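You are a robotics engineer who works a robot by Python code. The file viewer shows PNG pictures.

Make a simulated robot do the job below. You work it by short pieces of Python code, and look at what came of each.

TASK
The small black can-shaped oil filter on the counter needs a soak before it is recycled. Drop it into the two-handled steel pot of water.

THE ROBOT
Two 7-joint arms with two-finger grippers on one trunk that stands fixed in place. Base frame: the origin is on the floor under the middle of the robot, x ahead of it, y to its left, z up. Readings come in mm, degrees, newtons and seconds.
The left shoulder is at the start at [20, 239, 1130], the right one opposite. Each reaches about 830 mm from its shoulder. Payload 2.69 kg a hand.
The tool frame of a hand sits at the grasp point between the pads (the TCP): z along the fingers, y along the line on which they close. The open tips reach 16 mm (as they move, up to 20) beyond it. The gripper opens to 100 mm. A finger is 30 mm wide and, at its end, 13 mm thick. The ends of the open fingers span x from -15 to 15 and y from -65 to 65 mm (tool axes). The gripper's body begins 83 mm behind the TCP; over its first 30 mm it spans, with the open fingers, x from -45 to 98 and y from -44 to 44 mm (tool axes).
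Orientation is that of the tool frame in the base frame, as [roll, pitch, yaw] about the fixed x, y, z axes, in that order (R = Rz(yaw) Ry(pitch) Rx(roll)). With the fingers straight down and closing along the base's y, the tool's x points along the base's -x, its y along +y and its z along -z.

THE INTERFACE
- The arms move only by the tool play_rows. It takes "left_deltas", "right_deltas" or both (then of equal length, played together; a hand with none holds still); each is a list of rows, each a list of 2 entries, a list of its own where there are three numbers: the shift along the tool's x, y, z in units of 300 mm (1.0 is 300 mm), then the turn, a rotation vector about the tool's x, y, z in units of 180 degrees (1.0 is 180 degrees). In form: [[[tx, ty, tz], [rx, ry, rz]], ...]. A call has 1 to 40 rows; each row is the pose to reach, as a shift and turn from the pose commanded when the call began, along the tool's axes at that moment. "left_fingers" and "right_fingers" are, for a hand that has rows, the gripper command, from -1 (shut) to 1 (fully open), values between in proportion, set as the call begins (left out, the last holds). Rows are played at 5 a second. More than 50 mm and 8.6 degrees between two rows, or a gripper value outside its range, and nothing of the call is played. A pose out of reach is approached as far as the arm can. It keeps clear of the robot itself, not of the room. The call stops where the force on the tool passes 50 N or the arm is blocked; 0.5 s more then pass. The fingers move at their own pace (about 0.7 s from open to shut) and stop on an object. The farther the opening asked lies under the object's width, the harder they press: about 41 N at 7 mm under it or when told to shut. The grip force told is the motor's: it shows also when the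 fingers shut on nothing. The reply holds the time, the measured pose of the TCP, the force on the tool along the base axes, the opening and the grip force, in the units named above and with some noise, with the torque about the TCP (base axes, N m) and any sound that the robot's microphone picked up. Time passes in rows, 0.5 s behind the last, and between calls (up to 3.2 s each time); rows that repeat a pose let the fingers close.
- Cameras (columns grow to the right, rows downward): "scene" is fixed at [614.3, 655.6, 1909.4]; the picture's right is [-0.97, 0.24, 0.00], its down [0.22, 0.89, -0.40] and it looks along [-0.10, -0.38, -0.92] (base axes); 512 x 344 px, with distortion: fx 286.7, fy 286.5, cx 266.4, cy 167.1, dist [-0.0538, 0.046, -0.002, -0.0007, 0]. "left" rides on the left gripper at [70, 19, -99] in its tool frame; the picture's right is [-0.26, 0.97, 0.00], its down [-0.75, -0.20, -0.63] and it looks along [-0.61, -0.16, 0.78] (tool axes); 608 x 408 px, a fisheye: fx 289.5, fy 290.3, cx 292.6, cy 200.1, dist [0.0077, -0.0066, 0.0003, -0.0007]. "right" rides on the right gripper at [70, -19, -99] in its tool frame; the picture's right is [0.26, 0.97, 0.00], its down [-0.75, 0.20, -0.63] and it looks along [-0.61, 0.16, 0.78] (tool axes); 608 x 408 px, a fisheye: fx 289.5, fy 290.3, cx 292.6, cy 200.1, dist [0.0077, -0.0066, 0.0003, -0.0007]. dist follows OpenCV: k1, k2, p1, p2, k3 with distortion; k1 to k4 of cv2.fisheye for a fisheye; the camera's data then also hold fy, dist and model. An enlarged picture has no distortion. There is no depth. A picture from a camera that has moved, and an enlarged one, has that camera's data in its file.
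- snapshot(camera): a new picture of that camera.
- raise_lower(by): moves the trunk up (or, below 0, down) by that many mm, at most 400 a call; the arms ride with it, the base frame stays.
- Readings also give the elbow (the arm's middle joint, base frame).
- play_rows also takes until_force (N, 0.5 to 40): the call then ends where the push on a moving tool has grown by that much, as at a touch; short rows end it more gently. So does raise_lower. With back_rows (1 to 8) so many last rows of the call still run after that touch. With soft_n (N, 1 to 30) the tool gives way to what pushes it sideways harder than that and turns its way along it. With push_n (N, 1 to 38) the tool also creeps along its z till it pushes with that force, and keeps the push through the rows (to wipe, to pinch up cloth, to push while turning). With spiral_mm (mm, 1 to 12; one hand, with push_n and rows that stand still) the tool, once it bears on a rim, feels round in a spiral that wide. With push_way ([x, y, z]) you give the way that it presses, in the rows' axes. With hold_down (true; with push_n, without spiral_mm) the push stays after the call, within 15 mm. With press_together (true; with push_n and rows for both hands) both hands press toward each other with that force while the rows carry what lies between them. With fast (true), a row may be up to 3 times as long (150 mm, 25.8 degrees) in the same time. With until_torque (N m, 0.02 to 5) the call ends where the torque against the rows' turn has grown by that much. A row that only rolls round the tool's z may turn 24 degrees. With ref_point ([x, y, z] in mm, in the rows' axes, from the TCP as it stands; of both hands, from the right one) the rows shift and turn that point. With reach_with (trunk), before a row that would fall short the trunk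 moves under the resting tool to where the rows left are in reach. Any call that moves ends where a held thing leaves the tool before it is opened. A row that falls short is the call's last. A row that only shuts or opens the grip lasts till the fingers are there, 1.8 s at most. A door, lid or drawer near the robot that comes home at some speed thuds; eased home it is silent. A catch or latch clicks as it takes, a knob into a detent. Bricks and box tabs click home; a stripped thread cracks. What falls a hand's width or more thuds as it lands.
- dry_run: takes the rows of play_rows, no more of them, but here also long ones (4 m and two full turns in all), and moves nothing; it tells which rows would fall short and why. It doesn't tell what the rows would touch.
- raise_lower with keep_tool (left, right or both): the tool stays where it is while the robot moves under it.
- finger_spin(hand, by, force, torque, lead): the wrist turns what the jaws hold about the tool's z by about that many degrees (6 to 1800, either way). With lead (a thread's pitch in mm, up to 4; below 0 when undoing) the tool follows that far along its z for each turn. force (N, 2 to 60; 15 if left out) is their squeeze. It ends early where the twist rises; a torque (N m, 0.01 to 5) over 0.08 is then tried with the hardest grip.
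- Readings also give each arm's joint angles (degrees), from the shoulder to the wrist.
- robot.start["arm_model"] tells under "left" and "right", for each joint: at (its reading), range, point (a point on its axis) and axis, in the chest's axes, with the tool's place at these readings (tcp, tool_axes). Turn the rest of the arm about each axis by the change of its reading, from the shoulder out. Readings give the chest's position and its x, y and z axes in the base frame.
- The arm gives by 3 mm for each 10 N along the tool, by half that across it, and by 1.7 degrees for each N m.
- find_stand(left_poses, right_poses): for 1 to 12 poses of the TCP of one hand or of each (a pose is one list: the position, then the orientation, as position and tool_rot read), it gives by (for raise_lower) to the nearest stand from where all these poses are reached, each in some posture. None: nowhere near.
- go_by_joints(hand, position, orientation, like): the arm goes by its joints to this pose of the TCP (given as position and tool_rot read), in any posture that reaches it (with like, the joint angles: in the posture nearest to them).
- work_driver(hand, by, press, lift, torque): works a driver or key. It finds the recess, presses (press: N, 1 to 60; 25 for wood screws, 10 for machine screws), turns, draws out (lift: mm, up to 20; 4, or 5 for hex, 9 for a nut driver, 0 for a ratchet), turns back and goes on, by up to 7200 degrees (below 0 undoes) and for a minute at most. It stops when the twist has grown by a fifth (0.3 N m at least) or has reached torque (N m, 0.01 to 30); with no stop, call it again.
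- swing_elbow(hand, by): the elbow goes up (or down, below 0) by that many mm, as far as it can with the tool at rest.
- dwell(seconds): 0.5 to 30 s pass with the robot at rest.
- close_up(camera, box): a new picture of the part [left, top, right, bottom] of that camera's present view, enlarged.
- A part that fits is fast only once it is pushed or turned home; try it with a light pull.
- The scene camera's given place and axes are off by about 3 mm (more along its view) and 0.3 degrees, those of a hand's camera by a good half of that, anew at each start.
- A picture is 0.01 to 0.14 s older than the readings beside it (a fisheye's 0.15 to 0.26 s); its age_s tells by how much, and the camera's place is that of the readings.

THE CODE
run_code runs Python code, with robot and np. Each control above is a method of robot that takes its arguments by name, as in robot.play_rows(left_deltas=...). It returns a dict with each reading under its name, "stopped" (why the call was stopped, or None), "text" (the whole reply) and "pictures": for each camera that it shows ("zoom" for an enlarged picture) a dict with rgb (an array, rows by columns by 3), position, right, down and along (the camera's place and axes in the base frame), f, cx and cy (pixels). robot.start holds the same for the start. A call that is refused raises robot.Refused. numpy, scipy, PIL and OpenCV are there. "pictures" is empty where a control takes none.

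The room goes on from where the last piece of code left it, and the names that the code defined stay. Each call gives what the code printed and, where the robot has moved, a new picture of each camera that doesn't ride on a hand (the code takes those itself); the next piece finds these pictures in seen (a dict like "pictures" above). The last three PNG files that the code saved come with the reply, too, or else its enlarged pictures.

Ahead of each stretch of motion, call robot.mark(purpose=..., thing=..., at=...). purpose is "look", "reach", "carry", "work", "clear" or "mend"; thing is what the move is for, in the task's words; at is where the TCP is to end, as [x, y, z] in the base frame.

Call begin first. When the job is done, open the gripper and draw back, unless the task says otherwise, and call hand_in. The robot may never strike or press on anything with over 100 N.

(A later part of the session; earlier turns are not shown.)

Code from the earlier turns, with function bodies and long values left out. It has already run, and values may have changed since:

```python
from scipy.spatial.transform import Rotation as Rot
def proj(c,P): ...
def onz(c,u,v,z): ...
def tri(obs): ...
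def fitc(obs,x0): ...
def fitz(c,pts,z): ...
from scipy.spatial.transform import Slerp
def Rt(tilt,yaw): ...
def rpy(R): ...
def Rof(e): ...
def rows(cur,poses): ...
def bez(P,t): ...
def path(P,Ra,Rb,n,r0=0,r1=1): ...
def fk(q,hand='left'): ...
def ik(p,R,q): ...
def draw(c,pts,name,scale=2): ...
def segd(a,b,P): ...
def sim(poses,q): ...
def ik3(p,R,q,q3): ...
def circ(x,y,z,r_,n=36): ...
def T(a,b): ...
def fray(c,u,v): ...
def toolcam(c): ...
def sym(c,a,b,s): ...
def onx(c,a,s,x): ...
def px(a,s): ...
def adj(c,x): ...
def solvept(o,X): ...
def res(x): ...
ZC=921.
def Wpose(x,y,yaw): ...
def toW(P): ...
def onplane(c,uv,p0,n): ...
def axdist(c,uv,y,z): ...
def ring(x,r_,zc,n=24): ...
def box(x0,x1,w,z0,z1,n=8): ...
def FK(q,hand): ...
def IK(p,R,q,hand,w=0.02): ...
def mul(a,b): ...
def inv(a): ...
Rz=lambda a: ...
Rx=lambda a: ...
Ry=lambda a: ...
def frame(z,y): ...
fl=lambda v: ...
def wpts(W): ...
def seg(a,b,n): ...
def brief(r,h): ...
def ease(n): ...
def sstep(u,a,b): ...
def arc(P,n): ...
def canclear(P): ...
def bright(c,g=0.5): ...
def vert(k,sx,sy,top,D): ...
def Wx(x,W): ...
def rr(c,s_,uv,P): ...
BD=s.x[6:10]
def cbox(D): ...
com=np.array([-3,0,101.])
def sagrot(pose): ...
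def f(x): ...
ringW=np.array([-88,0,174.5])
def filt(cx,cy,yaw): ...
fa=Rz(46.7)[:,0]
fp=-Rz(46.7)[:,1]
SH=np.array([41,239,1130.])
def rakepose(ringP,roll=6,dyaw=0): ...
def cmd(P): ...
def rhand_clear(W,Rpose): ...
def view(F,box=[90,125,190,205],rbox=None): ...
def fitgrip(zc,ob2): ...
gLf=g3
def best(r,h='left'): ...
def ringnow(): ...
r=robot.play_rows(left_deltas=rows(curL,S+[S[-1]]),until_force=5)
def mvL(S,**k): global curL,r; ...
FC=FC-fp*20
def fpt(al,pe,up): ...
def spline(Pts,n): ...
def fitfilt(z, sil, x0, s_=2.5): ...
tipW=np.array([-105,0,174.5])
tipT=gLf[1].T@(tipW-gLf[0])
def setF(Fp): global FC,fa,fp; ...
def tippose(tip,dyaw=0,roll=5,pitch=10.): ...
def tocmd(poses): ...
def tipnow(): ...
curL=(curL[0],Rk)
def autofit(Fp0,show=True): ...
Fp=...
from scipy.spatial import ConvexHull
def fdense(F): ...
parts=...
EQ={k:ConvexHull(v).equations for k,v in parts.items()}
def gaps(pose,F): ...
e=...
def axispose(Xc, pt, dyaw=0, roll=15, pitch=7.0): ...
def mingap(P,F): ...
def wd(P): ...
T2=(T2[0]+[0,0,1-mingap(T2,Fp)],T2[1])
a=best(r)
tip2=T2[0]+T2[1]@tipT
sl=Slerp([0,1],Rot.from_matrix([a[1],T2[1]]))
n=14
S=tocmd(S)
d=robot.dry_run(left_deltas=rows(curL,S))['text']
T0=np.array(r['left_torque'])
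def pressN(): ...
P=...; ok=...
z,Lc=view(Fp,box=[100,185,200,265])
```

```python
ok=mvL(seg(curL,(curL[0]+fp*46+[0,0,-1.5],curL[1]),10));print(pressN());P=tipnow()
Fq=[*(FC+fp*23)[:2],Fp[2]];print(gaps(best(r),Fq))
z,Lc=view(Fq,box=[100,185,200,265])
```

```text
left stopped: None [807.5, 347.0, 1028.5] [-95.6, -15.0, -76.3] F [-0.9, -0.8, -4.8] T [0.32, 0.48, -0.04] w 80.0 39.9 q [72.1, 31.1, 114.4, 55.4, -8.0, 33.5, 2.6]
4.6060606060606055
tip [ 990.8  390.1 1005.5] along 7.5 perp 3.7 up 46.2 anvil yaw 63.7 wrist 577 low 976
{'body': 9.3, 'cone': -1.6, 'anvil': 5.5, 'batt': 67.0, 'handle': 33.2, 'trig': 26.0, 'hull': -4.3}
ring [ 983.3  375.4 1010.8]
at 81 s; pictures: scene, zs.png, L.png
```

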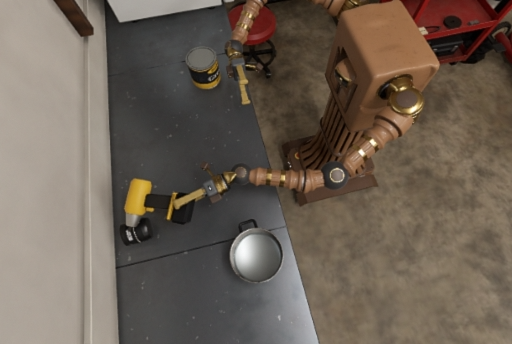

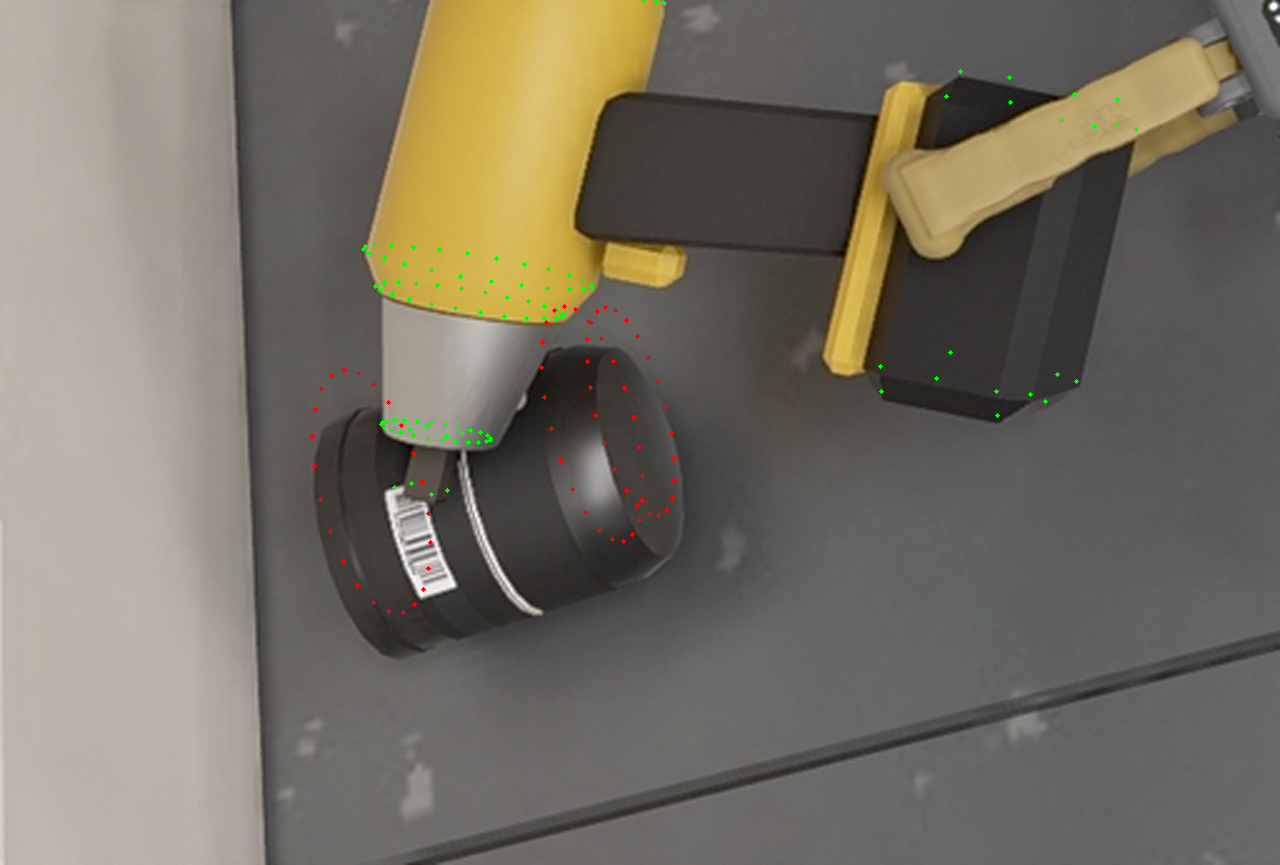

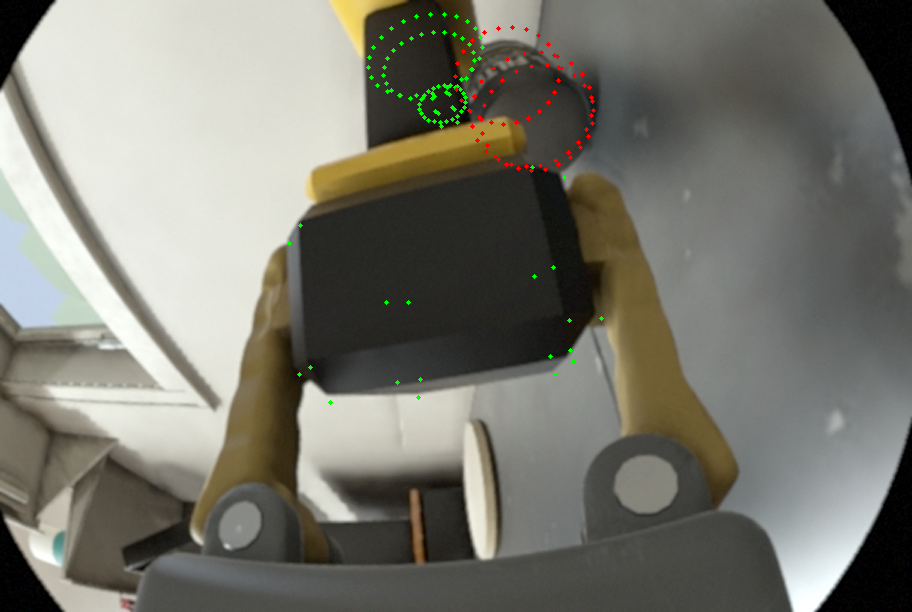

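```python
Fp=np.array([*(FC+fp*9.5)[:2],4.]);setF(Fp)
def tipmove(pts,Rend,n,r0=0,r1=1,F=None):
    a=best(r);P=a[0]+a[1]@tipT
    sl=Slerp([0,1],Rot.from_matrix([a[1],Rend]));S=[]
    for u,p in zip(ease(n),spline([P]+list(pts),n)):
        R=sl(np.clip((u-r0)/(r1-r0),0,1)).as_matrix();S.append((p-R@tipT,R))
    print([(mingap(s_,Fp if F is None else F),wd(s_),round(wpts(mul(s_,inv(gLf)))[:,2].min())) for s_ in S])
    S=tocmd(S)
    d=robot.dry_run(left_deltas=rows(curL,S))['text'];print(d);assert d.startswith('every')
    return S
P=tipnow()
# the arm is pressed up by about 5 mm at the nose, so aim that much higher
E=fpt(-54,23,6)
S=tipmove([P+[0,0,16],fpt(-25,12,64),fpt(-54,20,45),E],tippose(E,roll=5,pitch=8.7)[1],14,r0=.2)
ok=mvL(S);P=tipnow();print(gaps(best(r),Fp))
z,Lc=view(Fp,box=[105,185,185,255])
```

```text
tip [ 990.8  390.1 1005.5] along 7.5 perp -5.7 up 46.2 anvil yaw 63.7 wrist 577 low 976
[(1.9, 577, 978), (7.4, 576, 984), (13.9, 575, 991), (15.3, 572, 993), (17.0, 560, 995), (17.0, 544, 998), (16.4, 530, 998), (13.9, 517, 991), (9.8, 514, 983), (7.8, 515, 974), (6.8, 516, 963), (6.5, 518, 953), (6.4, 519, 947), (6.1, 519, 945)]
every row is in reach
left stopped: None [748.0, 330.5, 994.5] [-100.2, -5.0, -81.5] F [0.2, 0.1, -8.4] T [0.38, 1.08, -0.02] w 80.0 39.7 q [69.2, 43.1, 108.2, 77.9, -1.1, 40.9, -6.0]
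tip [931.5 358.8 958. ] along -53.9 perp 21.3 up -1.3 anvil yaw 60.1 wrist 521 low 939
{'body': 52.6, 'cone': 13.6, 'anvil': 7.2, 'batt': 107.2, 'handle': 85.6, 'trig': 71.6, 'hull': 7.9}
ring [923.1 344.5 960.6]
at 85 s; pictures: scene, zs.png, L.png
```

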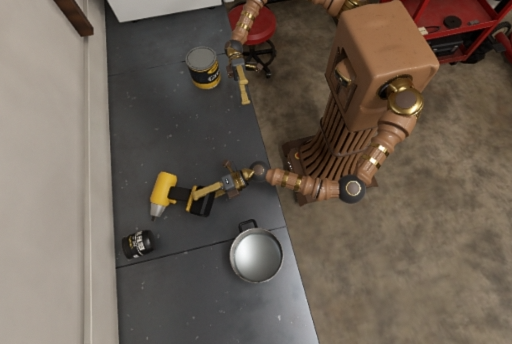

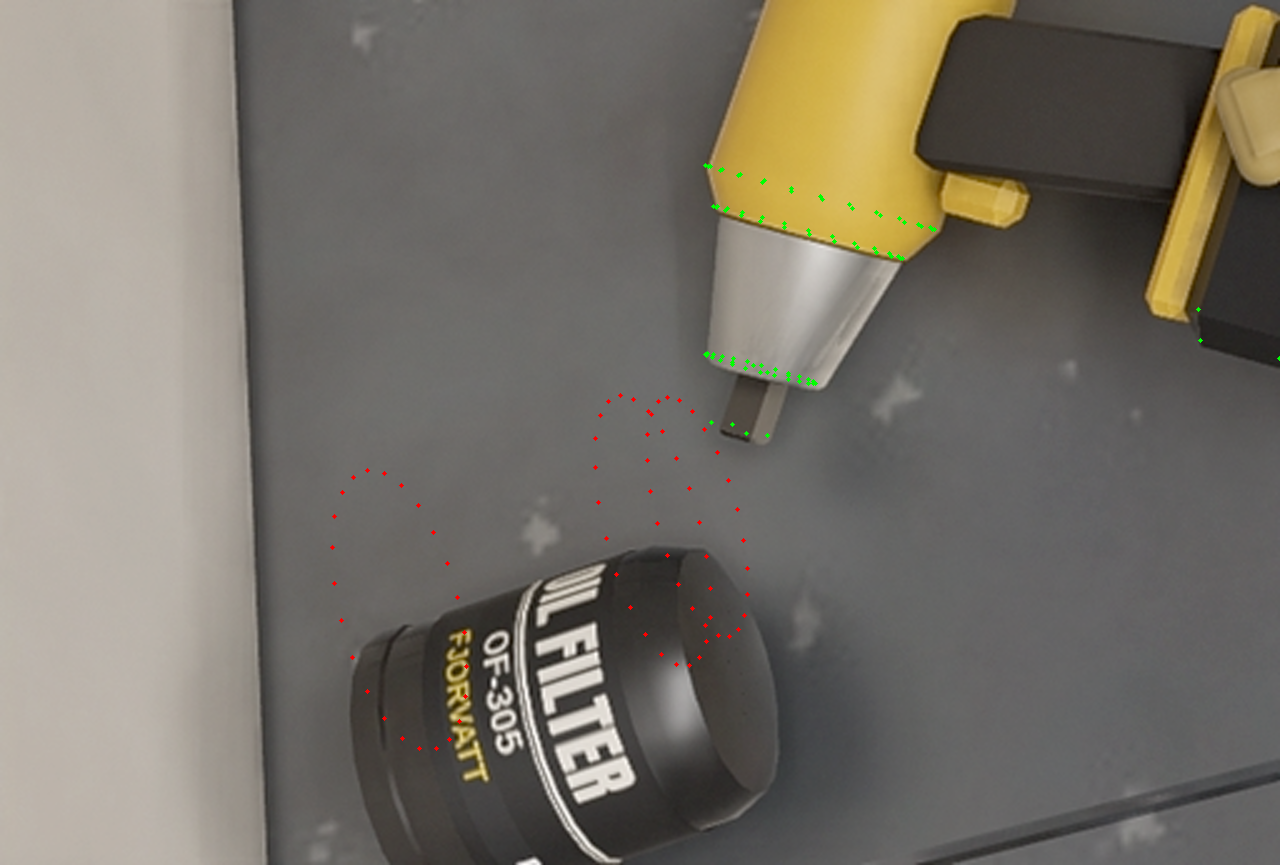

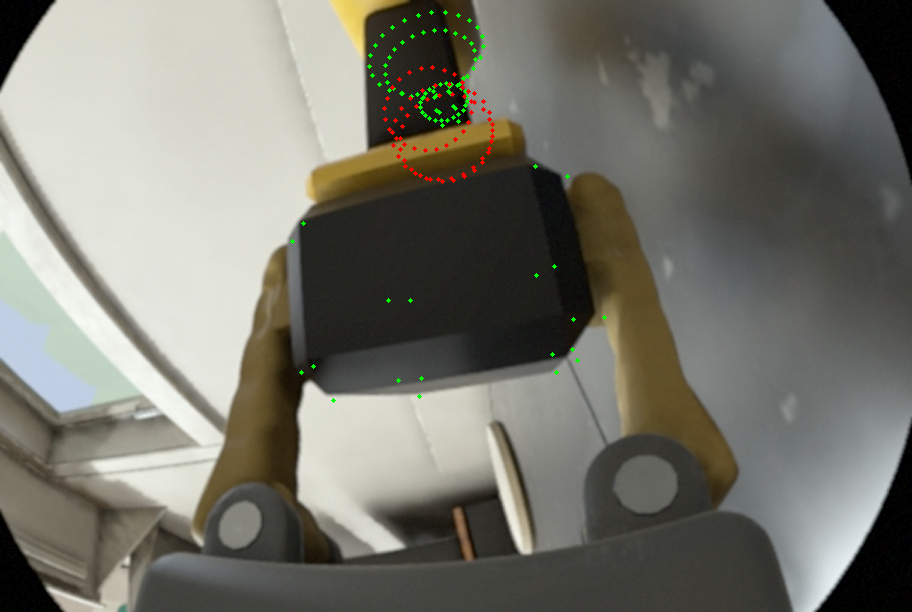

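```python
z=autofit([981,428,4])
S3_=robot.snapshot(camera='scene')['pictures']['scene'];draw(S3_,[],'S3.png')
zc5=robot.close_up(camera='left',box=[170,60,430,280])['pictures']['zoom'];draw(bright(zc5,.5),[],'c.png',1.5)
```

```text
at 85 s; pictures: zs.png, S3.png, c.png
```

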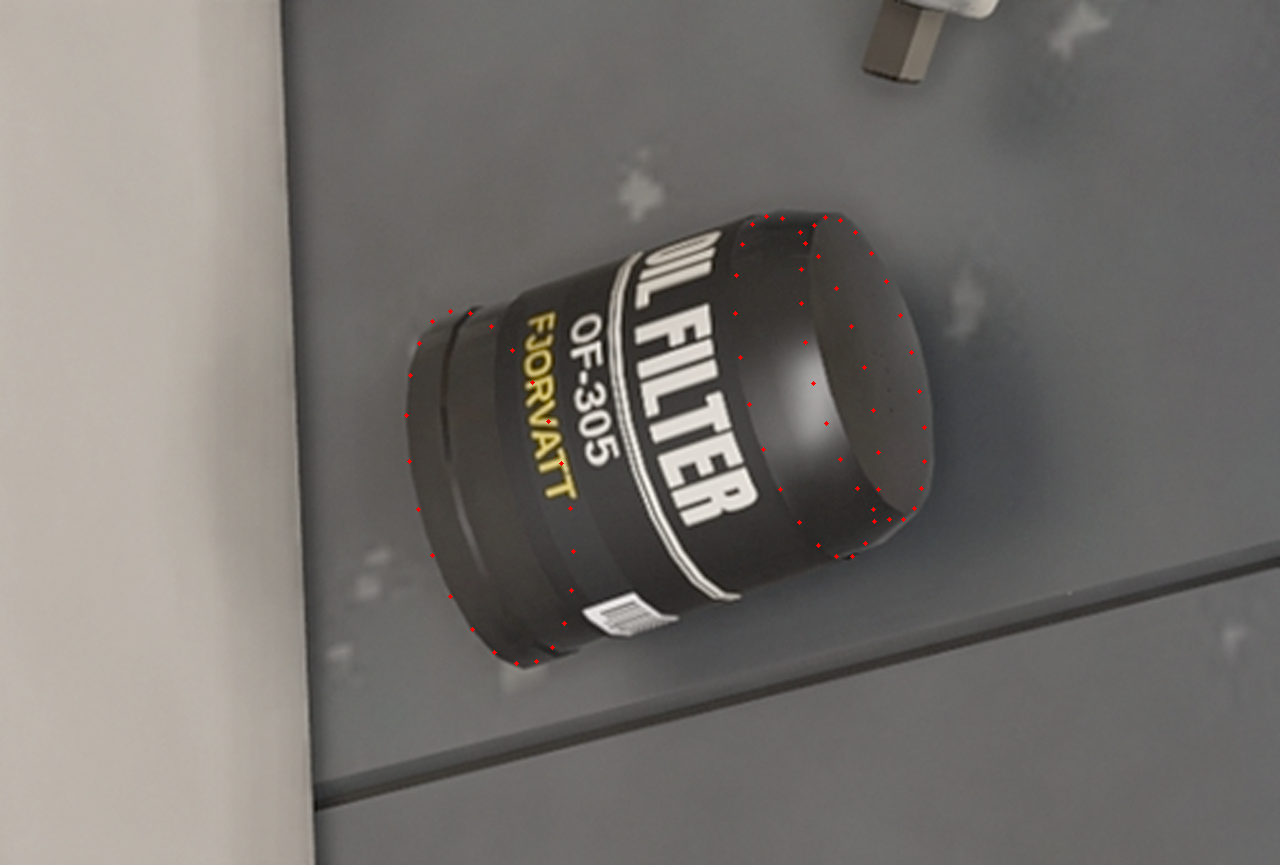

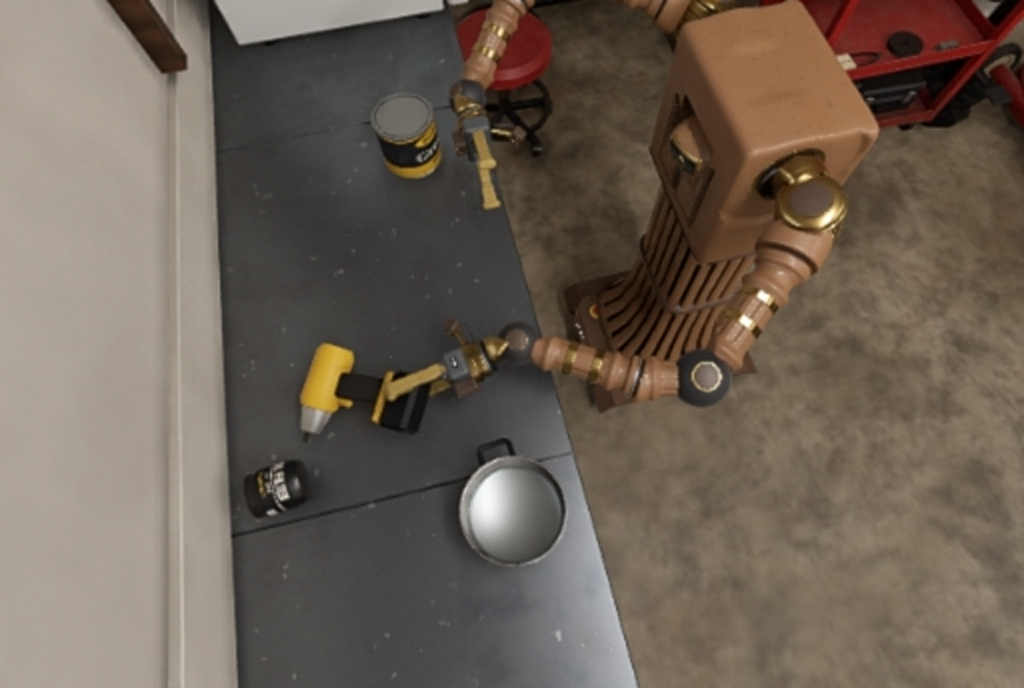

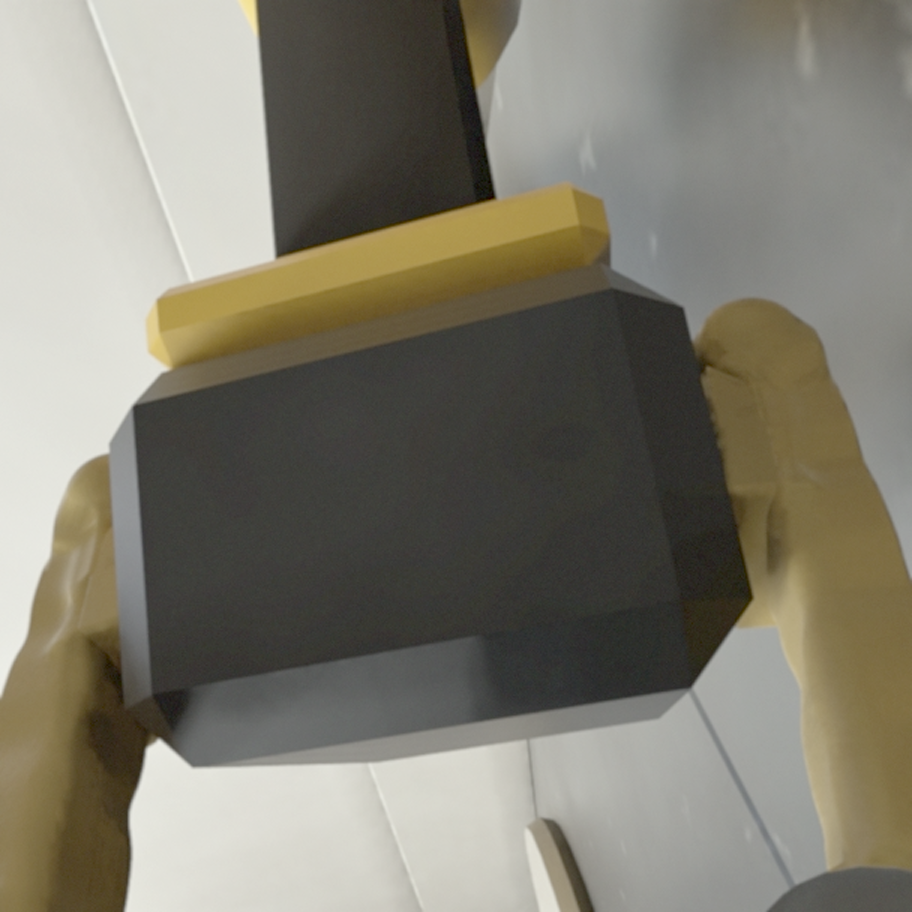

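```python
Fp,e=fitfilt(z,[(406,395),(425,328),(478,306),(775,208),(840,213),(905,310),(935,440),(922,508),(865,548),(520,667),(462,615),(420,520)],[981,428,4]);print(Fp,e);setF(Fp)
gLf=fitgrip(zc5,[(('r',1,-1,1),(135,406)),(('r',1,1,1),(612,290)),(('r',1,-1,0),(152,694)),(('r',1,1,0),(678,600)),(('s',1,-1,1),(110,443)),(('s',1,1,1),(683,308)),(('s',1,1,0),(753,599)),(('b',1,-1,0),(191,766)),(('b',1,1,0),(691,688)),(('b',-1,1,0),(660,718)),(('b',-1,-1,0),(378,761))])
tipT=gLf[1].T@(tipW-gLf[0]);ringT=gLf[1].T@(ringW-gLf[0])
heel=np.array([0,0,-18.5]);cT=gLf[1].T@(com-gLf[0])-heel;print(cT);cT[1]=0;cT/=np.linalg.norm(cT)
Cb=np.c_[cT,np.cross([0,-1,0],cT),[0,-1,0]]   # C axes in the tool frame: x along the load, z up when flat
def tipposeM(tip,yaw,roll=5,pitch=10.):
    R=Rz(yaw)@Ry(pitch)@frame([1,0,0],[0,0,1])@Rz(roll)
    return tip-R@tipT,R
E=fpt(-58,-23,40);TE=tipposeM(E,30)
a=best(r)
e0=Rot.from_matrix(a[1]@Cb).as_euler('ZYX',degrees=True);e1=Rot.from_matrix(TE[1]@Cb).as_euler('ZYX',degrees=True)
e1=np.array([e1[0]-180,180-e1[1],(e1[2]+360)%360-180]);print(e0,e1)
HAND=np.array([[x,y,z] for x in (-15,15) for y in (-58,58) for z in (16,-30,-70)]+[[x,y,z] for x in (-30,30) for y in (-44,44) for z in (-83,-120)]+[[x,y,z] for x in (-70,) for y in (-20,20) for z in (-85,-130)]+[[x,y,z] for x in (65,100) for y in (3,38) for z in (-85,-125)]+[[42*np.cos(t),42*np.sin(t),z] for t in np.linspace(0,6.28,12) for z in (-140,-205,-240)])
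def potclear(P):
    dr=np.maximum(np.hypot(P[:,0]-618,P[:,1]-556)-82,0);dz=np.maximum(P[:,2]-1007,0)
    h=np.sqrt(np.maximum(np.abs(P[:,0]-622)-30,0)**2+np.maximum(np.abs(P[:,1]-460)-22,0)**2+np.maximum(P[:,2]-995,0)**2)
    return round(min(np.hypot(dr,dz).min(),h.min()))
def allpts(P): return np.vstack([wpts(mul(P,inv(gLf))),P[0]+HAND@P[1].T])
def flippath(a,b,e0,e1,n,mid):
    h0=a[0]+a[1]@heel;h1=b[0]+b[1]@heel;S=[]
    us=np.linspace(0,1,600)
    def Rat(u): return Rot.from_euler('ZYX',[e0[0]+(e1[0]-e0[0])*sstep(u,.18,.82),e0[1]+(e1[1]-e0[1])*u,e0[2]*(1-sstep(u,0,.3))+e1[2]*sstep(u,.7,1)],degrees=True)
    RR=[Rat(u) for u in us];s=np.r_[0,np.cumsum([(x*y.inv()).magnitude() for x,y in zip(RR[1:],RR[:-1])])];s/=s[-1]
    v=np.minimum(1,np.minimum(np.arange(1,n+1),np.arange(n,0,-1))/6.);t=np.cumsum(v)/v.sum()
    for u in np.interp(t,s,us):
        R=Rat(u).as_matrix()@Cb.T
        h=h0*(1-u)+h1*u+(np.array(mid)-(h0+h1)/2)*np.array([np.sin(np.pi*u)**2,np.sin(np.pi*u)**1.5,np.sin(np.pi*u)])
        S.append((h-R@heel,R))
    return S
FL=flippath(a,TE,e0,e1,40,[620,290,1165])
for i,P in enumerate(FL):
    if i%2: Q=allpts(P);print(i,np.round(P[0]),wd(P),'low',round(Q[:,2].min()),'pot',potclear(Q),'tq',round(float(sagrot((P[0],P[1]))@P[1][:,1]+np.cross(-P[1]@heel/1000,[0,0,-15.6])@P[1][:,1]),2))
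def tocmd2(poses):
    a=best(r);c0=cmd(a);dR=c0[1].T@curL[1]
    return [(cmd(P)[0]+curL[0]-c0[0],cmd(P)[1]@dR) for P in poses]
print(robot.dry_run(left_deltas=rows(curL,tocmd2(FL)))['text'])
```

```text
[980.1921868  428.10320121   5.05884994] [ 1.6  1.6 -0.1  2.7  1.3  1.7  2.7  2.2  1.1  1.5  1.7  2.1]
grip [16.3 -1.3 29. ] [0.6 0.5 0.2] 0.21
[29.1189595   2.87667447 87.05147619]
[-10.99491627   7.99406811  -8.00516112] [-131.39471073  172.09961203    7.92009702]
1 [ 748.  330. 1004.] 519 low 938 pot 52 tq -0.19
3 [ 743.  327. 1025.] 516 low 939 pot 67 tq -0.17
5 [ 727.  321. 1056.] 515 low 942 pot 90 tq -0.1
7 [ 702.  312. 1086.] 518 low 946 pot 97 tq -0.03
9 [ 678.  304. 1108.] 525 low 950 pot 112 tq -0.0
11 [ 658.  298. 1123.] 534 low 953 pot 123 tq -0.0
13 [ 644.  294. 1133.] 544 low 956 pot 133 tq -0.0
15 [ 634.  291. 1140.] 553 low 958 pot 132 tq 0.0
17 [ 627.  291. 1145.] 561 low 960 pot 123 tq -0.0
19 [ 626.  292. 1147.] 565 low 961 pot 110 tq -0.0
21 [ 628.  294. 1148.] 566 low 963 pot 90 tq 0.0
23 [ 634.  298. 1146.] 564 low 965 pot 69 tq -0.0
25 [ 645.  302. 1141.] 559 low 967 pot 46 tq 0.0
27 [ 660.  308. 1134.] 551 low 968 pot 18 tq 0.0
29 [ 681.  316. 1122.] 542 low 970 pot 5 tq -0.0
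31 [ 706.  327. 1105.] 535 low 972 pot 36 tq -0.03
33 [ 733.  340. 1079.] 536 low 974 pot 54 tq -0.1
35 [ 749.  351. 1053.] 540 low 976 pot 67 tq -0.16
37 [ 754.  357. 1035.] 542 low 974 pot 72 tq -0.19
39 [ 755.  358. 1027.] 544 low 966 pot 68 tq -0.2
left hand would fall short: row 35, 36, 37, 38, 39, 40 (row 35: the arm would meet the robot's body; short by 13.0 mm and 5.0 degrees; another posture of the arm reaches the last pose; with reach_with the robot looks for a place from which the rows are in reach)
at 85 s; pictures: scene
```

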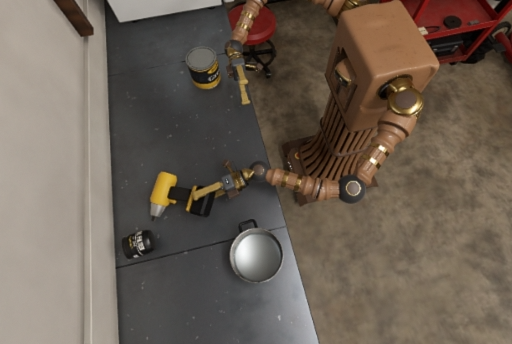

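```python
qn=np.array(r['left_joint angles'])
def report(FL,q,every=4):
    for i,P in enumerate(FL):
        q,e=IK(*P,q,'left')
        if i%every==every-1:
            Q=allpts(P);print(' ',i,np.round(P[0]),wd(P),'low',round(Q[:,2].min()),'pot',potclear(Q),'rh',round(np.linalg.norm(Q-[531,0,1064],axis=1).min()),np.round(q),round(e,1))
    return q
for yawE,dpsi,mid in ((30,360,[540,240,1165]),(22,360,[540,240,1165]),(22,0,[620,220,1165])):
    TE=tipposeM(E,yawE)
    e1=Rot.from_matrix(TE[1]@Cb).as_euler('ZYX',degrees=True);e1=np.array([e1[0]-180+dpsi,180-e1[1],(e1[2]+360)%360-180])
    FL=flippath(a,TE,e0,e1,40,mid);print(yawE,dpsi)
    report(FL,qn)
    print(robot.dry_run(left_deltas=rows(curL,tocmd2(FL)))['text'])
```

```text
30 360
  3 [ 731.  317. 1037.] 508 low 940 pot 89 rh 217 [ 82.  44. 103.  82.  28.  54. -29.] 0.0
  7 [ 630.  275. 1108.] 496 low 950 pot 113 rh 165 [ 99.  36. 102.  85.  55.  98. -39.] 0.0
  11 [ 573.  259. 1131.] 550 low 955 pot 87 rh 179 [114.  24.  84.  66.  82. 115. -14.] 0.0
  15 [ 543.  246. 1143.] 592 low 959 pot 143 rh 199 [124.  14.  56.  47. 121. 115.   7.] 0.0
  19 [ 534.  238. 1147.] 594 low 961 pot 150 rh 191 [125.  19.  51.  45. 142. 111.  38.] 0.0
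  23 [ 548.  238. 1147.] 560 low 965 pot 128 rh 180 [133.  31.  48.  62. 149.  88.  72.] 0.0
  27 [ 581.  250. 1140.] 509 low 967 pot 90 rh 196 [143.  36.  37.  81. 142.  57. 106.] 0.0
  31 [ 636.  279. 1122.] 486 low 970 pot 29 rh 246 [150.  15.  13.  88. 132.  28. 150.] 0.0
  35 [ 737.  339. 1064.] 531 low 975 pot 60 rh 216 [119. -23. -40.  74. 153.  -2. 170.] 0.1
  39 [ 755.  358. 1027.] 544 low 966 pot 68 rh 208 [ 98. -23. -65.  59. 164.  -2. 172.] 37.0
left hand would fall short: row 37, 38, 39, 40 (row 37: joint 3, 5 at its end (1 is at the shoulder); short by 11.0 mm and 187.0 degrees; another posture of the arm reaches the last pose; with reach_with the robot looks for a place from which the rows are in reach)
22 360
  3 [ 731.  318. 1037.] 507 low 940 pot 87 rh 218 [ 82.  44. 103.  82.  28.  53. -29.] 0.0
  7 [ 632.  274. 1107.] 495 low 950 pot 118 rh 165 [ 99.  36. 102.  85.  54.  97. -40.] 0.0
  11 [ 575.  257. 1131.] 548 low 955 pot 88 rh 175 [113.  24.  86.  67.  80. 115. -15.] 0.0
  15 [ 544.  245. 1143.] 590 low 959 pot 143 rh 198 [123.  15.  58.  48. 119. 115.   5.] 0.0
  19 [ 534.  238. 1147.] 595 low 961 pot 154 rh 192 [125.  19.  51.  45. 141. 112.  34.] 0.0
  23 [ 546.  240. 1147.] 565 low 965 pot 132 rh 182 [131.  31.  49.  60. 149.  91.  67.] 0.0
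  27 [ 578.  255. 1140.] 514 low 967 pot 92 rh 202 [142.  38.  40.  79. 143.  60.  99.] 0.0
  31 [ 633.  289. 1122.] 483 low 970 pot 27 rh 249 [150.  22.  16.  89. 130.  28. 141.] 0.0
  35 [ 728.  360. 1063.] 515 low 975 pot 62 rh 258 [122. -19. -39.  79. 152. -15. 162.] 0.0
  39 [ 744.  382. 1027.] 525 low 966 pot 56 rh 256 [ 98. -23. -69.  70. 164. -22. 172.] 32.0
left hand would fall short: row 36, 37, 38, 39, 40 (row 36: joint 3, 5 at its end (1 is at the shoulder); short by 14.0 mm and 178.0 degrees; another posture of the arm reaches the last pose; with reach_with the robot looks for a place from which the rows are in reach)
22 0
  3 [ 742.  321. 1026.] 515 low 939 pot 73 rh 227 [ 79.  43. 103.  79.  21.  49. -24.] 0.0
  7 [ 700.  275. 1088.] 517 low 947 pot 124 rh 181 [ 94.  37. 102.  78.  50.  75. -51.] 0.0
  11 [ 658.  239. 1124.] 534 low 953 pot 170 rh 183 [101.  33. 104.  73.  69.  88. -77.] 0.0
  15 [ 634.  223. 1141.] 553 low 958 pot 195 rh 148 [ 105.   28.  104.   65.   78.   97. -105.] 0.0
  19 [ 626.  222. 1147.] 564 low 961 pot 180 rh 182 [ 107.   25.  102.   61.   79.  102. -132.] 0.0
  23 [ 633.  233. 1146.] 561 low 965 pot 135 rh 207 [ 109.   25.   98.   62.   77.  100. -157.] 0.0
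  27 [ 656.  257. 1135.] 544 low 968 pot 62 rh 230 [ 125.   29.   63.   73.   90.   75. -172.] 13.8
  31 [ 698.  303. 1106.] 522 low 972 pot 47 rh 259 [ 139.   16.   18.   83.   90.   31. -172.] 21.4
  35 [ 739.  365. 1054.] 522 low 976 pot 71 rh 253 [ 126.   19.   15.   77.   40.   33. -143.] 0.0
  39 [ 744.  382. 1027.] 525 low 966 pot 56 rh 256 [ 119.   21.   17.   76.   21.   45. -133.] 0.0
every row is in reach
at 85 s; pictures: scene
```

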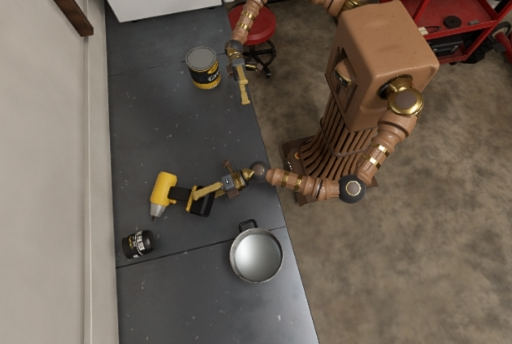

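```python
def flippath(a,b,e0,e1,n,mid,bump=0):
    h0=a[0]+a[1]@heel;h1=b[0]+b[1]@heel;S=[]
    us=np.linspace(0,1,600)
    def Rat(u): return Rot.from_euler('ZYX',[e0[0]+(e1[0]-e0[0])*sstep(u,.18,.82),e0[1]+(e1[1]-e0[1])*u,e0[2]*(1-sstep(u,0,.3))+e1[2]*sstep(u,.85,1)+bump*sstep(u,.45,.68)*(1-sstep(u,.8,1))],degrees=True)
    RR=[Rat(u) for u in us];s=np.r_[0,np.cumsum([(x*y.inv()).magnitude() for x,y in zip(RR[1:],RR[:-1])])];s/=s[-1]
    v=np.minimum(1,np.minimum(np.arange(1,n+1),np.arange(n,0,-1))/6.);t=np.cumsum(v)/v.sum()
    for u in np.interp(t,s,us):
        R=Rat(u).as_matrix()@Cb.T
        h=h0*(1-u)+h1*u+(np.array(mid)-(h0+h1)/2)*np.array([np.sin(np.pi*u)**2,abs(np.sin(np.pi*u))**1.2,np.sin(np.pi*u)])
        S.append((h-R@heel,R))
    return S
TE=tipposeM(E,20,roll=0)
e1=Rot.from_matrix(TE[1]@Cb).as_euler('ZYX',degrees=True);e1=np.array([e1[0]-180,180-e1[1],(e1[2]+360)%360-180])
far=[tipposeM(fpt(-54,-23,0),22),tipposeM(np.array([990,470,959.]),19),tipposeM(np.array([930,300,959.]),-10),tipposeM(np.array([770,110,959.]),-20)]
print([(wd(P),potclear(allpts(P))) for P in far])
for bump in (-12,):
    FL=flippath(a,TE,e0,e1,40,[620,220,1165],bump);q=report(FL,qn,2)
    report(far,q,1)
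    print(max(np.degrees(Rot.from_matrix(x[1]@y[1].T).magnitude()) for x,y in zip(FL[1:],FL[:-1])))
    print(robot.dry_run(left_deltas=rows(curL,tocmd2(FL)))['text'])
    print(robot.dry_run(left_deltas=rows(curL,tocmd2(FL[2:-2]+far)))['text'])
```

```text
[(535, 19), (599, 21), (535, 24), (381, 143)]
  1 [ 747.  327. 1004.] 518 low 938 pot 56 rh 240 [ 72.  43. 106.  78.   6.  43. -11.] 0.0
  3 [ 742.  314. 1025.] 514 low 939 pot 79 rh 220 [ 79.  42. 104.  80.  20.  49. -23.] 0.0
  5 [ 726.  291. 1056.] 512 low 943 pot 110 rh 192 [ 87.  40. 102.  80.  36.  62. -37.] 0.0
  7 [ 701.  266. 1087.] 516 low 947 pot 131 rh 172 [ 93.  36. 102.  79.  49.  75. -49.] 0.0
  9 [ 678.  248. 1108.] 522 low 951 pot 155 rh 171 [ 98.  34. 104.  77.  59.  82. -62.] 0.0
  11 [ 660.  235. 1122.] 531 low 954 pot 174 rh 177 [100.  33. 105.  74.  68.  88. -75.] 0.0
  13 [ 646.  226. 1133.] 541 low 956 pot 186 rh 163 [103.  31. 105.  70.  73.  92. -89.] 0.0
  15 [ 636.  222. 1140.] 550 low 958 pot 195 rh 146 [ 104.   29.  105.   67.   77.   96. -102.] 0.0
  17 [ 629.  220. 1144.] 557 low 960 pot 200 rh 151 [ 106.   27.  104.   64.   79.   99. -115.] 0.0
  19 [ 626.  221. 1147.] 563 low 961 pot 187 rh 174 [ 107.   26.  103.   61.   79.  101. -129.] 0.0
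  21 [ 627.  225. 1148.] 565 low 963 pot 162 rh 202 [ 108.   25.  101.   61.   78.  102. -141.] 0.0
  23 [ 634.  233. 1146.] 559 low 965 pot 134 rh 209 [ 108.   25.   98.   63.   75.  100. -152.] 0.0
  25 [ 645.  245. 1140.] 548 low 966 pot 100 rh 219 [ 108.   28.   96.   68.   71.   96. -161.] 0.0
  27 [ 661.  259. 1132.] 534 low 967 pot 64 rh 229 [ 107.   32.   94.   73.   66.   89. -170.] 0.0
  29 [ 680.  278. 1120.] 521 low 969 pot 37 rh 242 [ 121.   33.   64.   77.   76.   66. -172.] 0.0
  31 [ 705.  306. 1100.] 511 low 970 pot 59 rh 256 [ 121.   36.   56.   80.   63.   54. -170.] 0.0
  33 [ 727.  339. 1074.] 513 low 971 pot 74 rh 251 [ 117.   37.   53.   80.   44.   48. -164.] 0.0
  35 [ 738.  365. 1051.] 517 low 972 pot 74 rh 256 [ 113.   38.   50.   78.   29.   46. -161.] 0.0
  37 [ 742.  382. 1034.] 521 low 973 pot 54 rh 264 [ 109.   39.   49.   77.   17.   47. -157.] 0.0
  39 [ 742.  387. 1027.] 522 low 967 pot 43 rh 268 [ 107.   39.   49.   77.   11.   48. -154.] 0.0
  0 [748. 382. 987.] 535 low 926 pot 19 rh 258 [ 102.   35.   47.   72.   10.   50. -154.] 0.0
  1 [811. 415. 987.] 599 low 926 pot 21 rh 309 [  94.   26.   48.   42.   10.   29. -154.] 0.0
  2 [747. 339. 987.] 535 low 926 pot 24 rh 304 [  89.   48.   73.   72.  -25.   15. -152.] 0.0
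  3 [596. 180. 987.] 381 low 926 pot 143 rh 140 [  94.   54.   66.  115.  -15.   42. -166.] 0.0
6.464145373909298
every row is in reach
every row is in reach
at 85 s; pictures: scene
```

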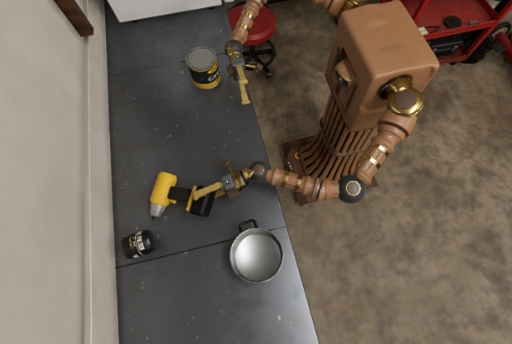

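```python
robot.mark(purpose='mend',thing='oil filter, raked back from the wall',at=fl(TE[0]))
FLa=a
ok=mvL(tocmd2(FL));P=tipnow();print(gaps(best(r),Fp),r['left_elbow'])
z,Lc=view(Fp,box=[105,195,235,285])
zc6=robot.close_up(camera='left',box=[170,60,430,280])['pictures']['zoom'];draw(bright(zc6,.5),[],'c.png',1.5)
```

```text
left stopped: None [741.7, 388.4, 1031.2] [99.8, 0.5, 109.3] F [0.5, -0.4, -15.3] T [-0.83, 0.8, 0.0] w 80.0 40.0 q [113.9, 34.2, 35.7, 77.8, 12.8, 46.4, -143.3]
tip [ 920.8  443.3 1004.5] along -57.8 perp -20.4 up 45.2 anvil yaw -33.1 wrist 521 low 979
{'body': 65.4, 'cone': 27.4, 'anvil': 13.6, 'batt': 111.0, 'handle': 98.4, 'trig': 84.4, 'hull': 16.9} [282.7, 406.2, 1219.7]
ring [ 906.4  453.7 1005.9]
at 93 s; pictures: scene, zs.png, L.png, c.png
```

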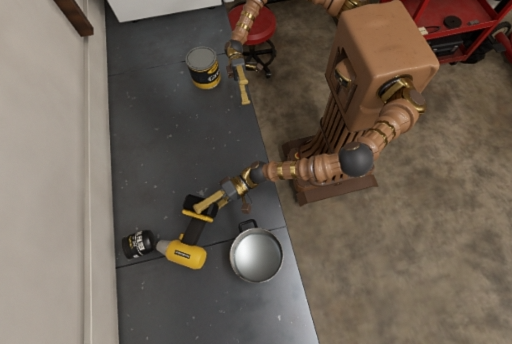

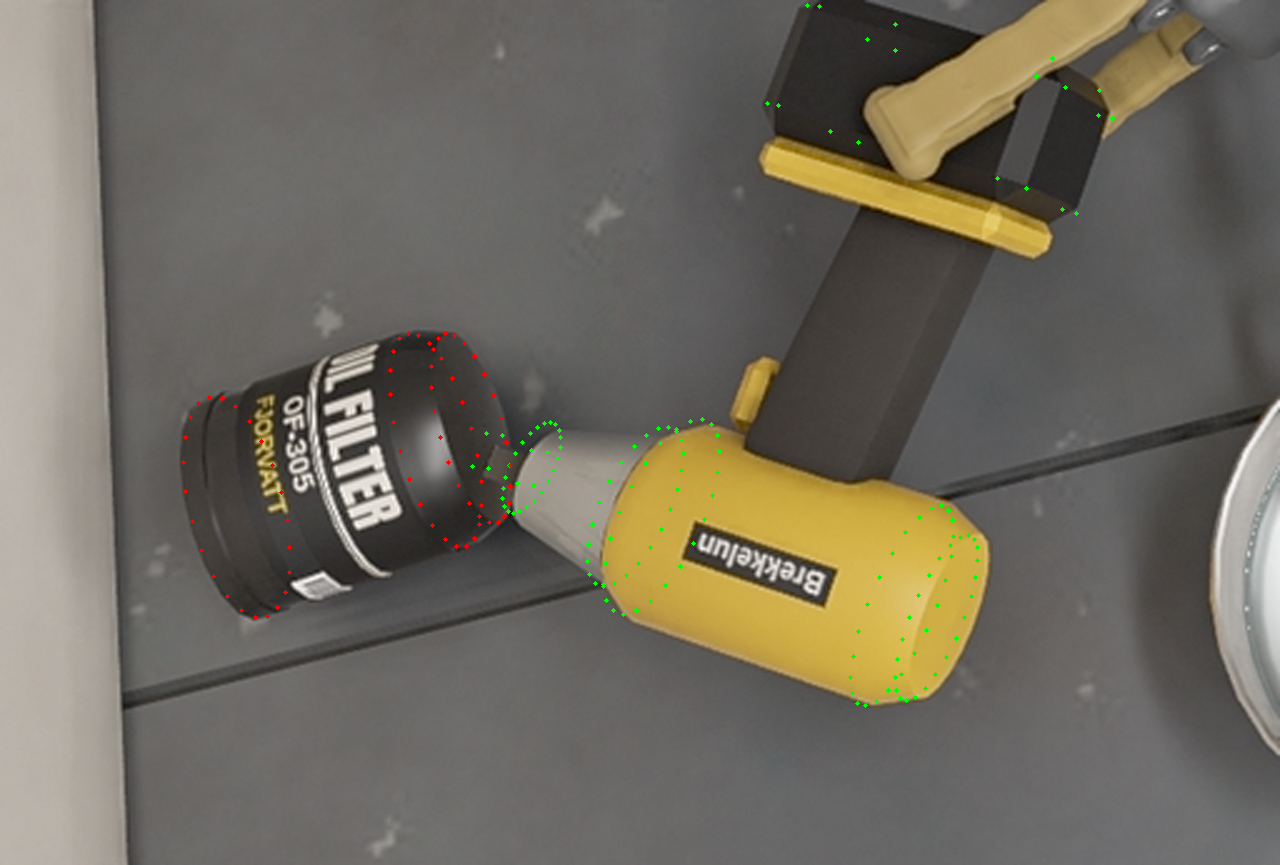

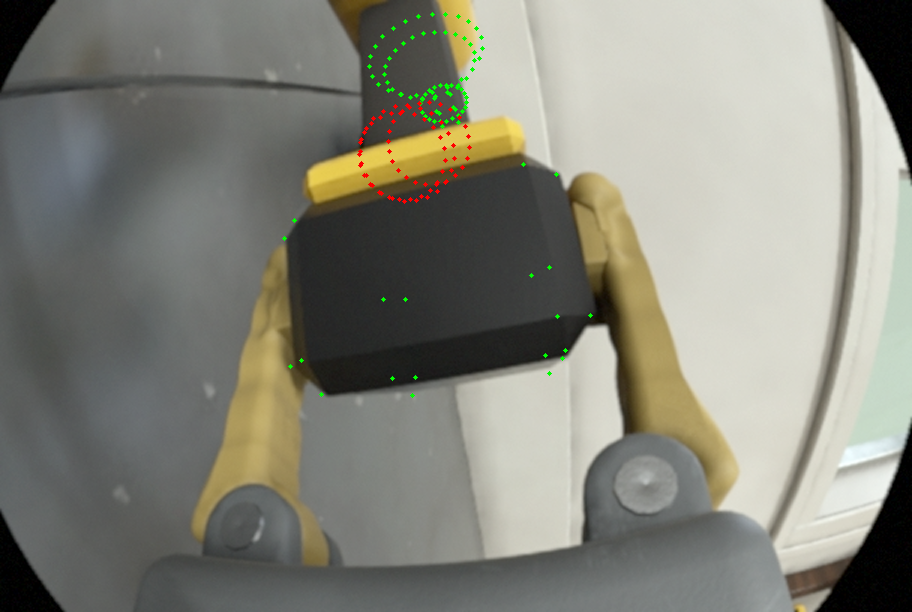

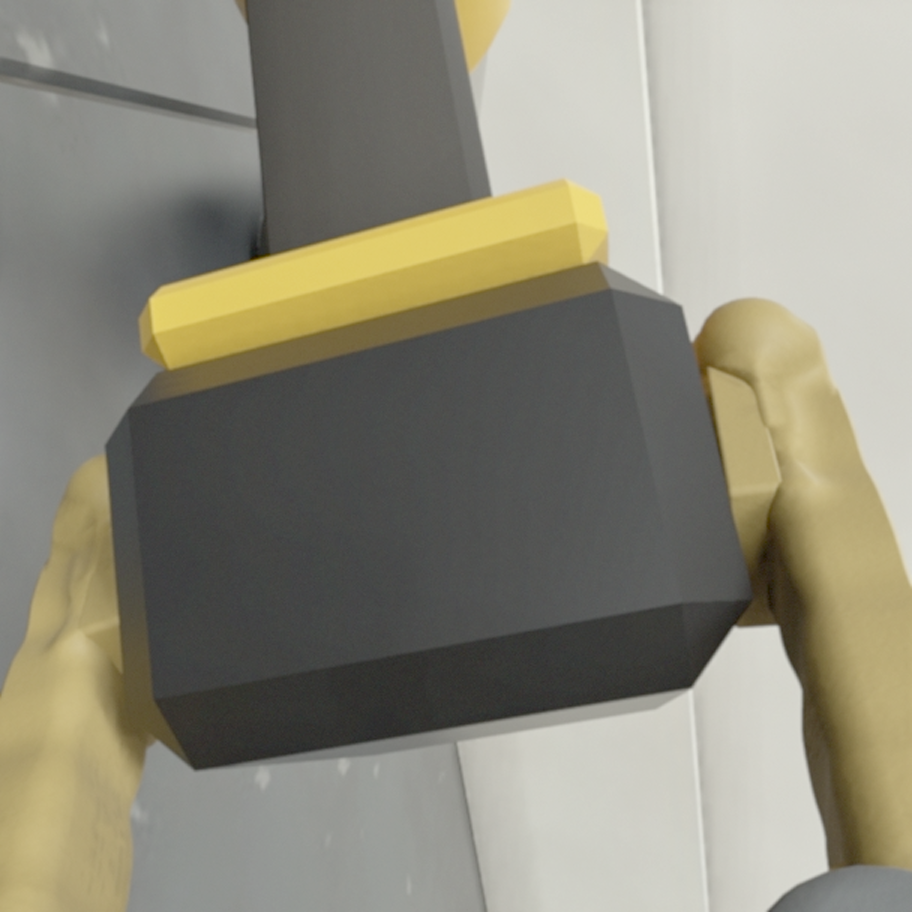

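```python
gLf=fitgrip(zc6,[(('r',1,-1,1),(131,409)),(('r',1,1,1),(609,288)),(('r',1,-1,0),(154,697)),(('r',1,1,0),(679,603)),(('s',1,-1,1),(106,445)),(('s',1,1,1),(681,306)),(('s',1,1,0),(752,597)),(('b',1,-1,0),(195,770)),(('b',1,1,0),(692,686)),(('b',-1,1,0),(655,711)),(('b',-1,-1,0),(375,758))])
tipT=gLf[1].T@(tipW-gLf[0]);ringT=gLf[1].T@(ringW-gLf[0])
P=tipnow()
E=fpt(-51,-20,3)
TE2=tipposeM(E,23,roll=4,pitch=12);print(potclear(allpts(TE2)),allpts(TE2)[:,2].min())
S=tipmove([fpt(-55,-20,20),E],TE2[1],7)
ok=mvL(S);P=tipnow();print(gaps(best(r),Fp))
z,Lc=view(Fp,box=[110,215,190,275])
```

```text
grip [16.2 -1.  28.8] [-0.6 -0.9 -0.5] 0.26
tip [ 919.5  446.2 1001.4] along -58.9 perp -23.4 up 42.1 anvil yaw -32.3 wrist 521 low 976
32 938.5535799383788
[(13.9, 521, 975), (12.3, 523, 970), (10.5, 527, 964), (7.8, 531, 956), (7.0, 536, 949), (5.4, 539, 945), (4.7, 540, 943)]
every row is in reach
left stopped: None [753.0, 373.5, 999.3] [100.2, -4.6, 112.0] F [0.5, -0.8, -15.9] T [-0.85, 0.75, -0.03] w 80.0 40.0 q [109.1, 27.5, 33.8, 71.6, 17.0, 49.3, -145.4]
tip [927.  443.1 968.6] along -51.7 perp -19.6 up 9.3 anvil yaw -29.1 wrist 538 low 949
{'body': 58.4, 'cone': 19.4, 'anvil': 6.2, 'batt': 100.3, 'handle': 91.4, 'trig': 77.4, 'hull': 6.6}
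ring [911.8 451.3 970.9]
at 95 s; pictures: scene, zs.png, L.png
```

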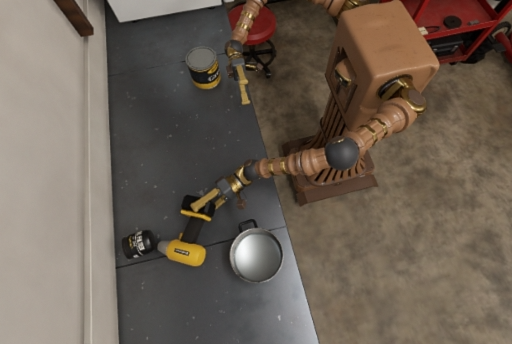

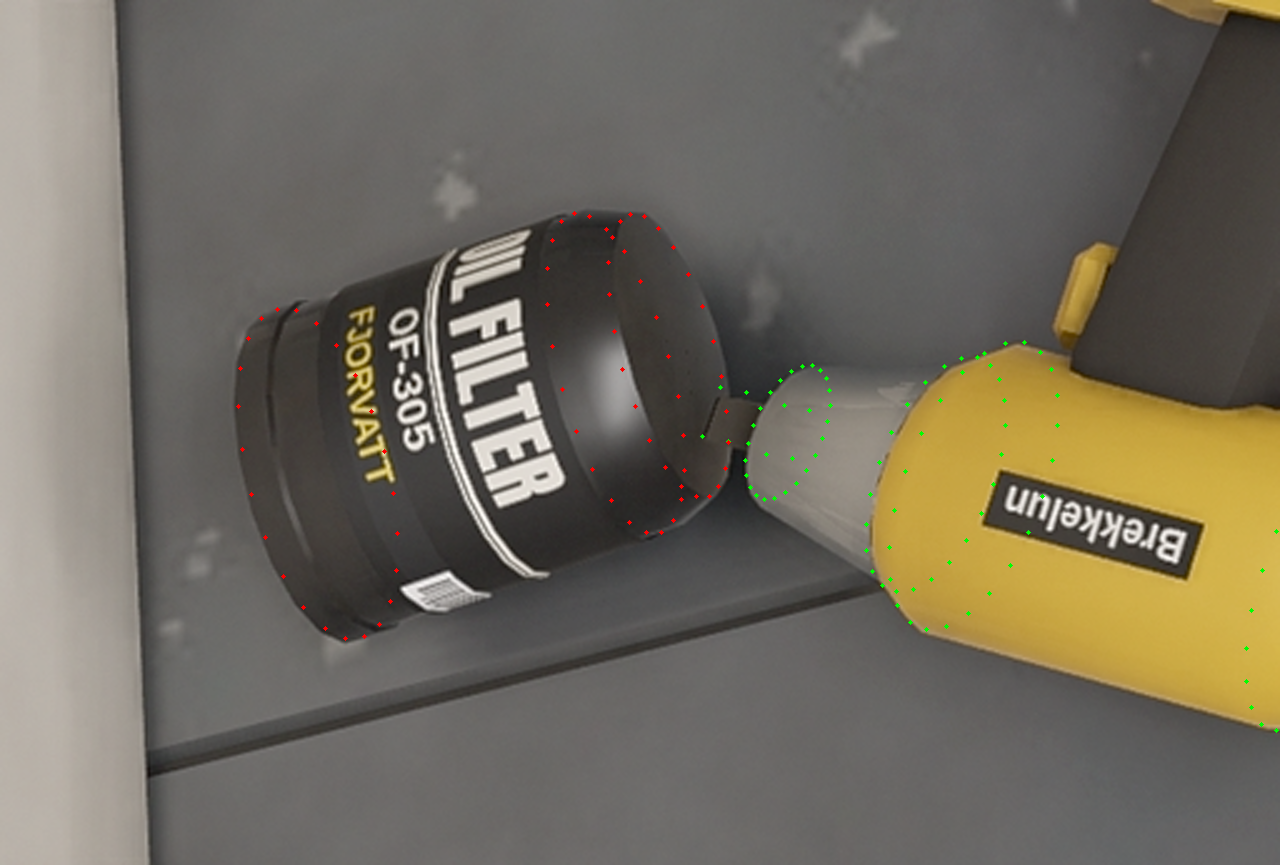

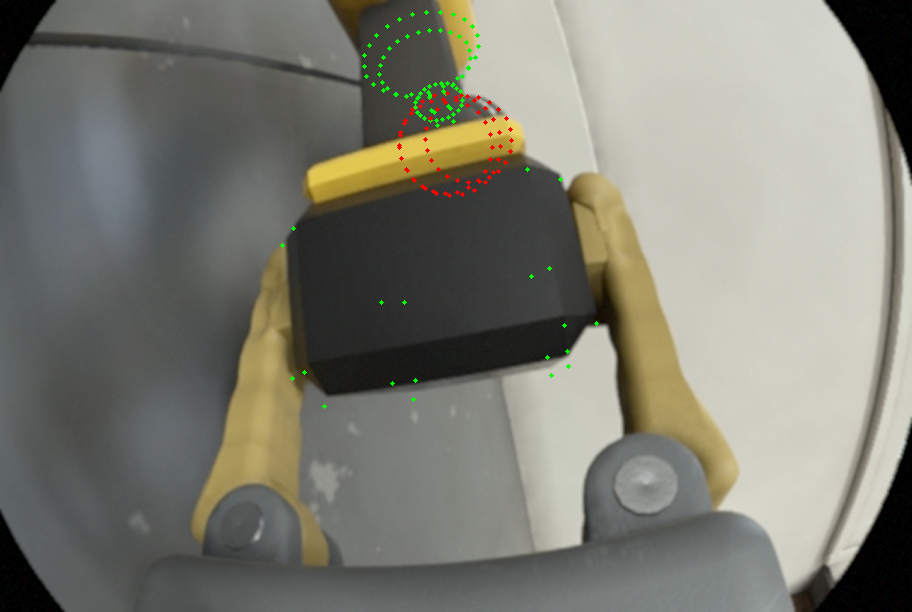

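```python
def shiftpath(pts,n):
    P=best(r)[0]+best(r)[1]@tipT
    S=[(p+curL[0]-P,curL[1]) for p in spline([P]+list(pts),n)]
    d=robot.dry_run(left_deltas=rows(curL,S))['text'];print(d);assert d.startswith('every')
    return S
Rk=curL[1]
ok=mvL(shiftpath([fpt(-45,-21,2),fpt(-36,-25,1),fpt(-26,-28,1)],9),until_force=6);curL=(curL[0],Rk);P=tipnow()
z,Lc=view((990,428,-10),box=[110,215,190,275])
```

```text
every row is in reach
left stopped: None [779.7, 384.3, 994.4] [100.0, -5.2, 112.4] F [-0.1, 0.1, -16.4] T [-0.91, 0.79, 0.02] w 80.0 39.7 q [104.5, 25.0, 35.2, 60.7, 18.3, 43.7, -147.6]
tip [952.6 455.2 964.2] along -25.1 perp -29.4 up 4.9 anvil yaw -28.7 wrist 566 low 945
ring [938.  463.5 966.8]
at 98 s; pictures: scene, zs.png, L.png
```

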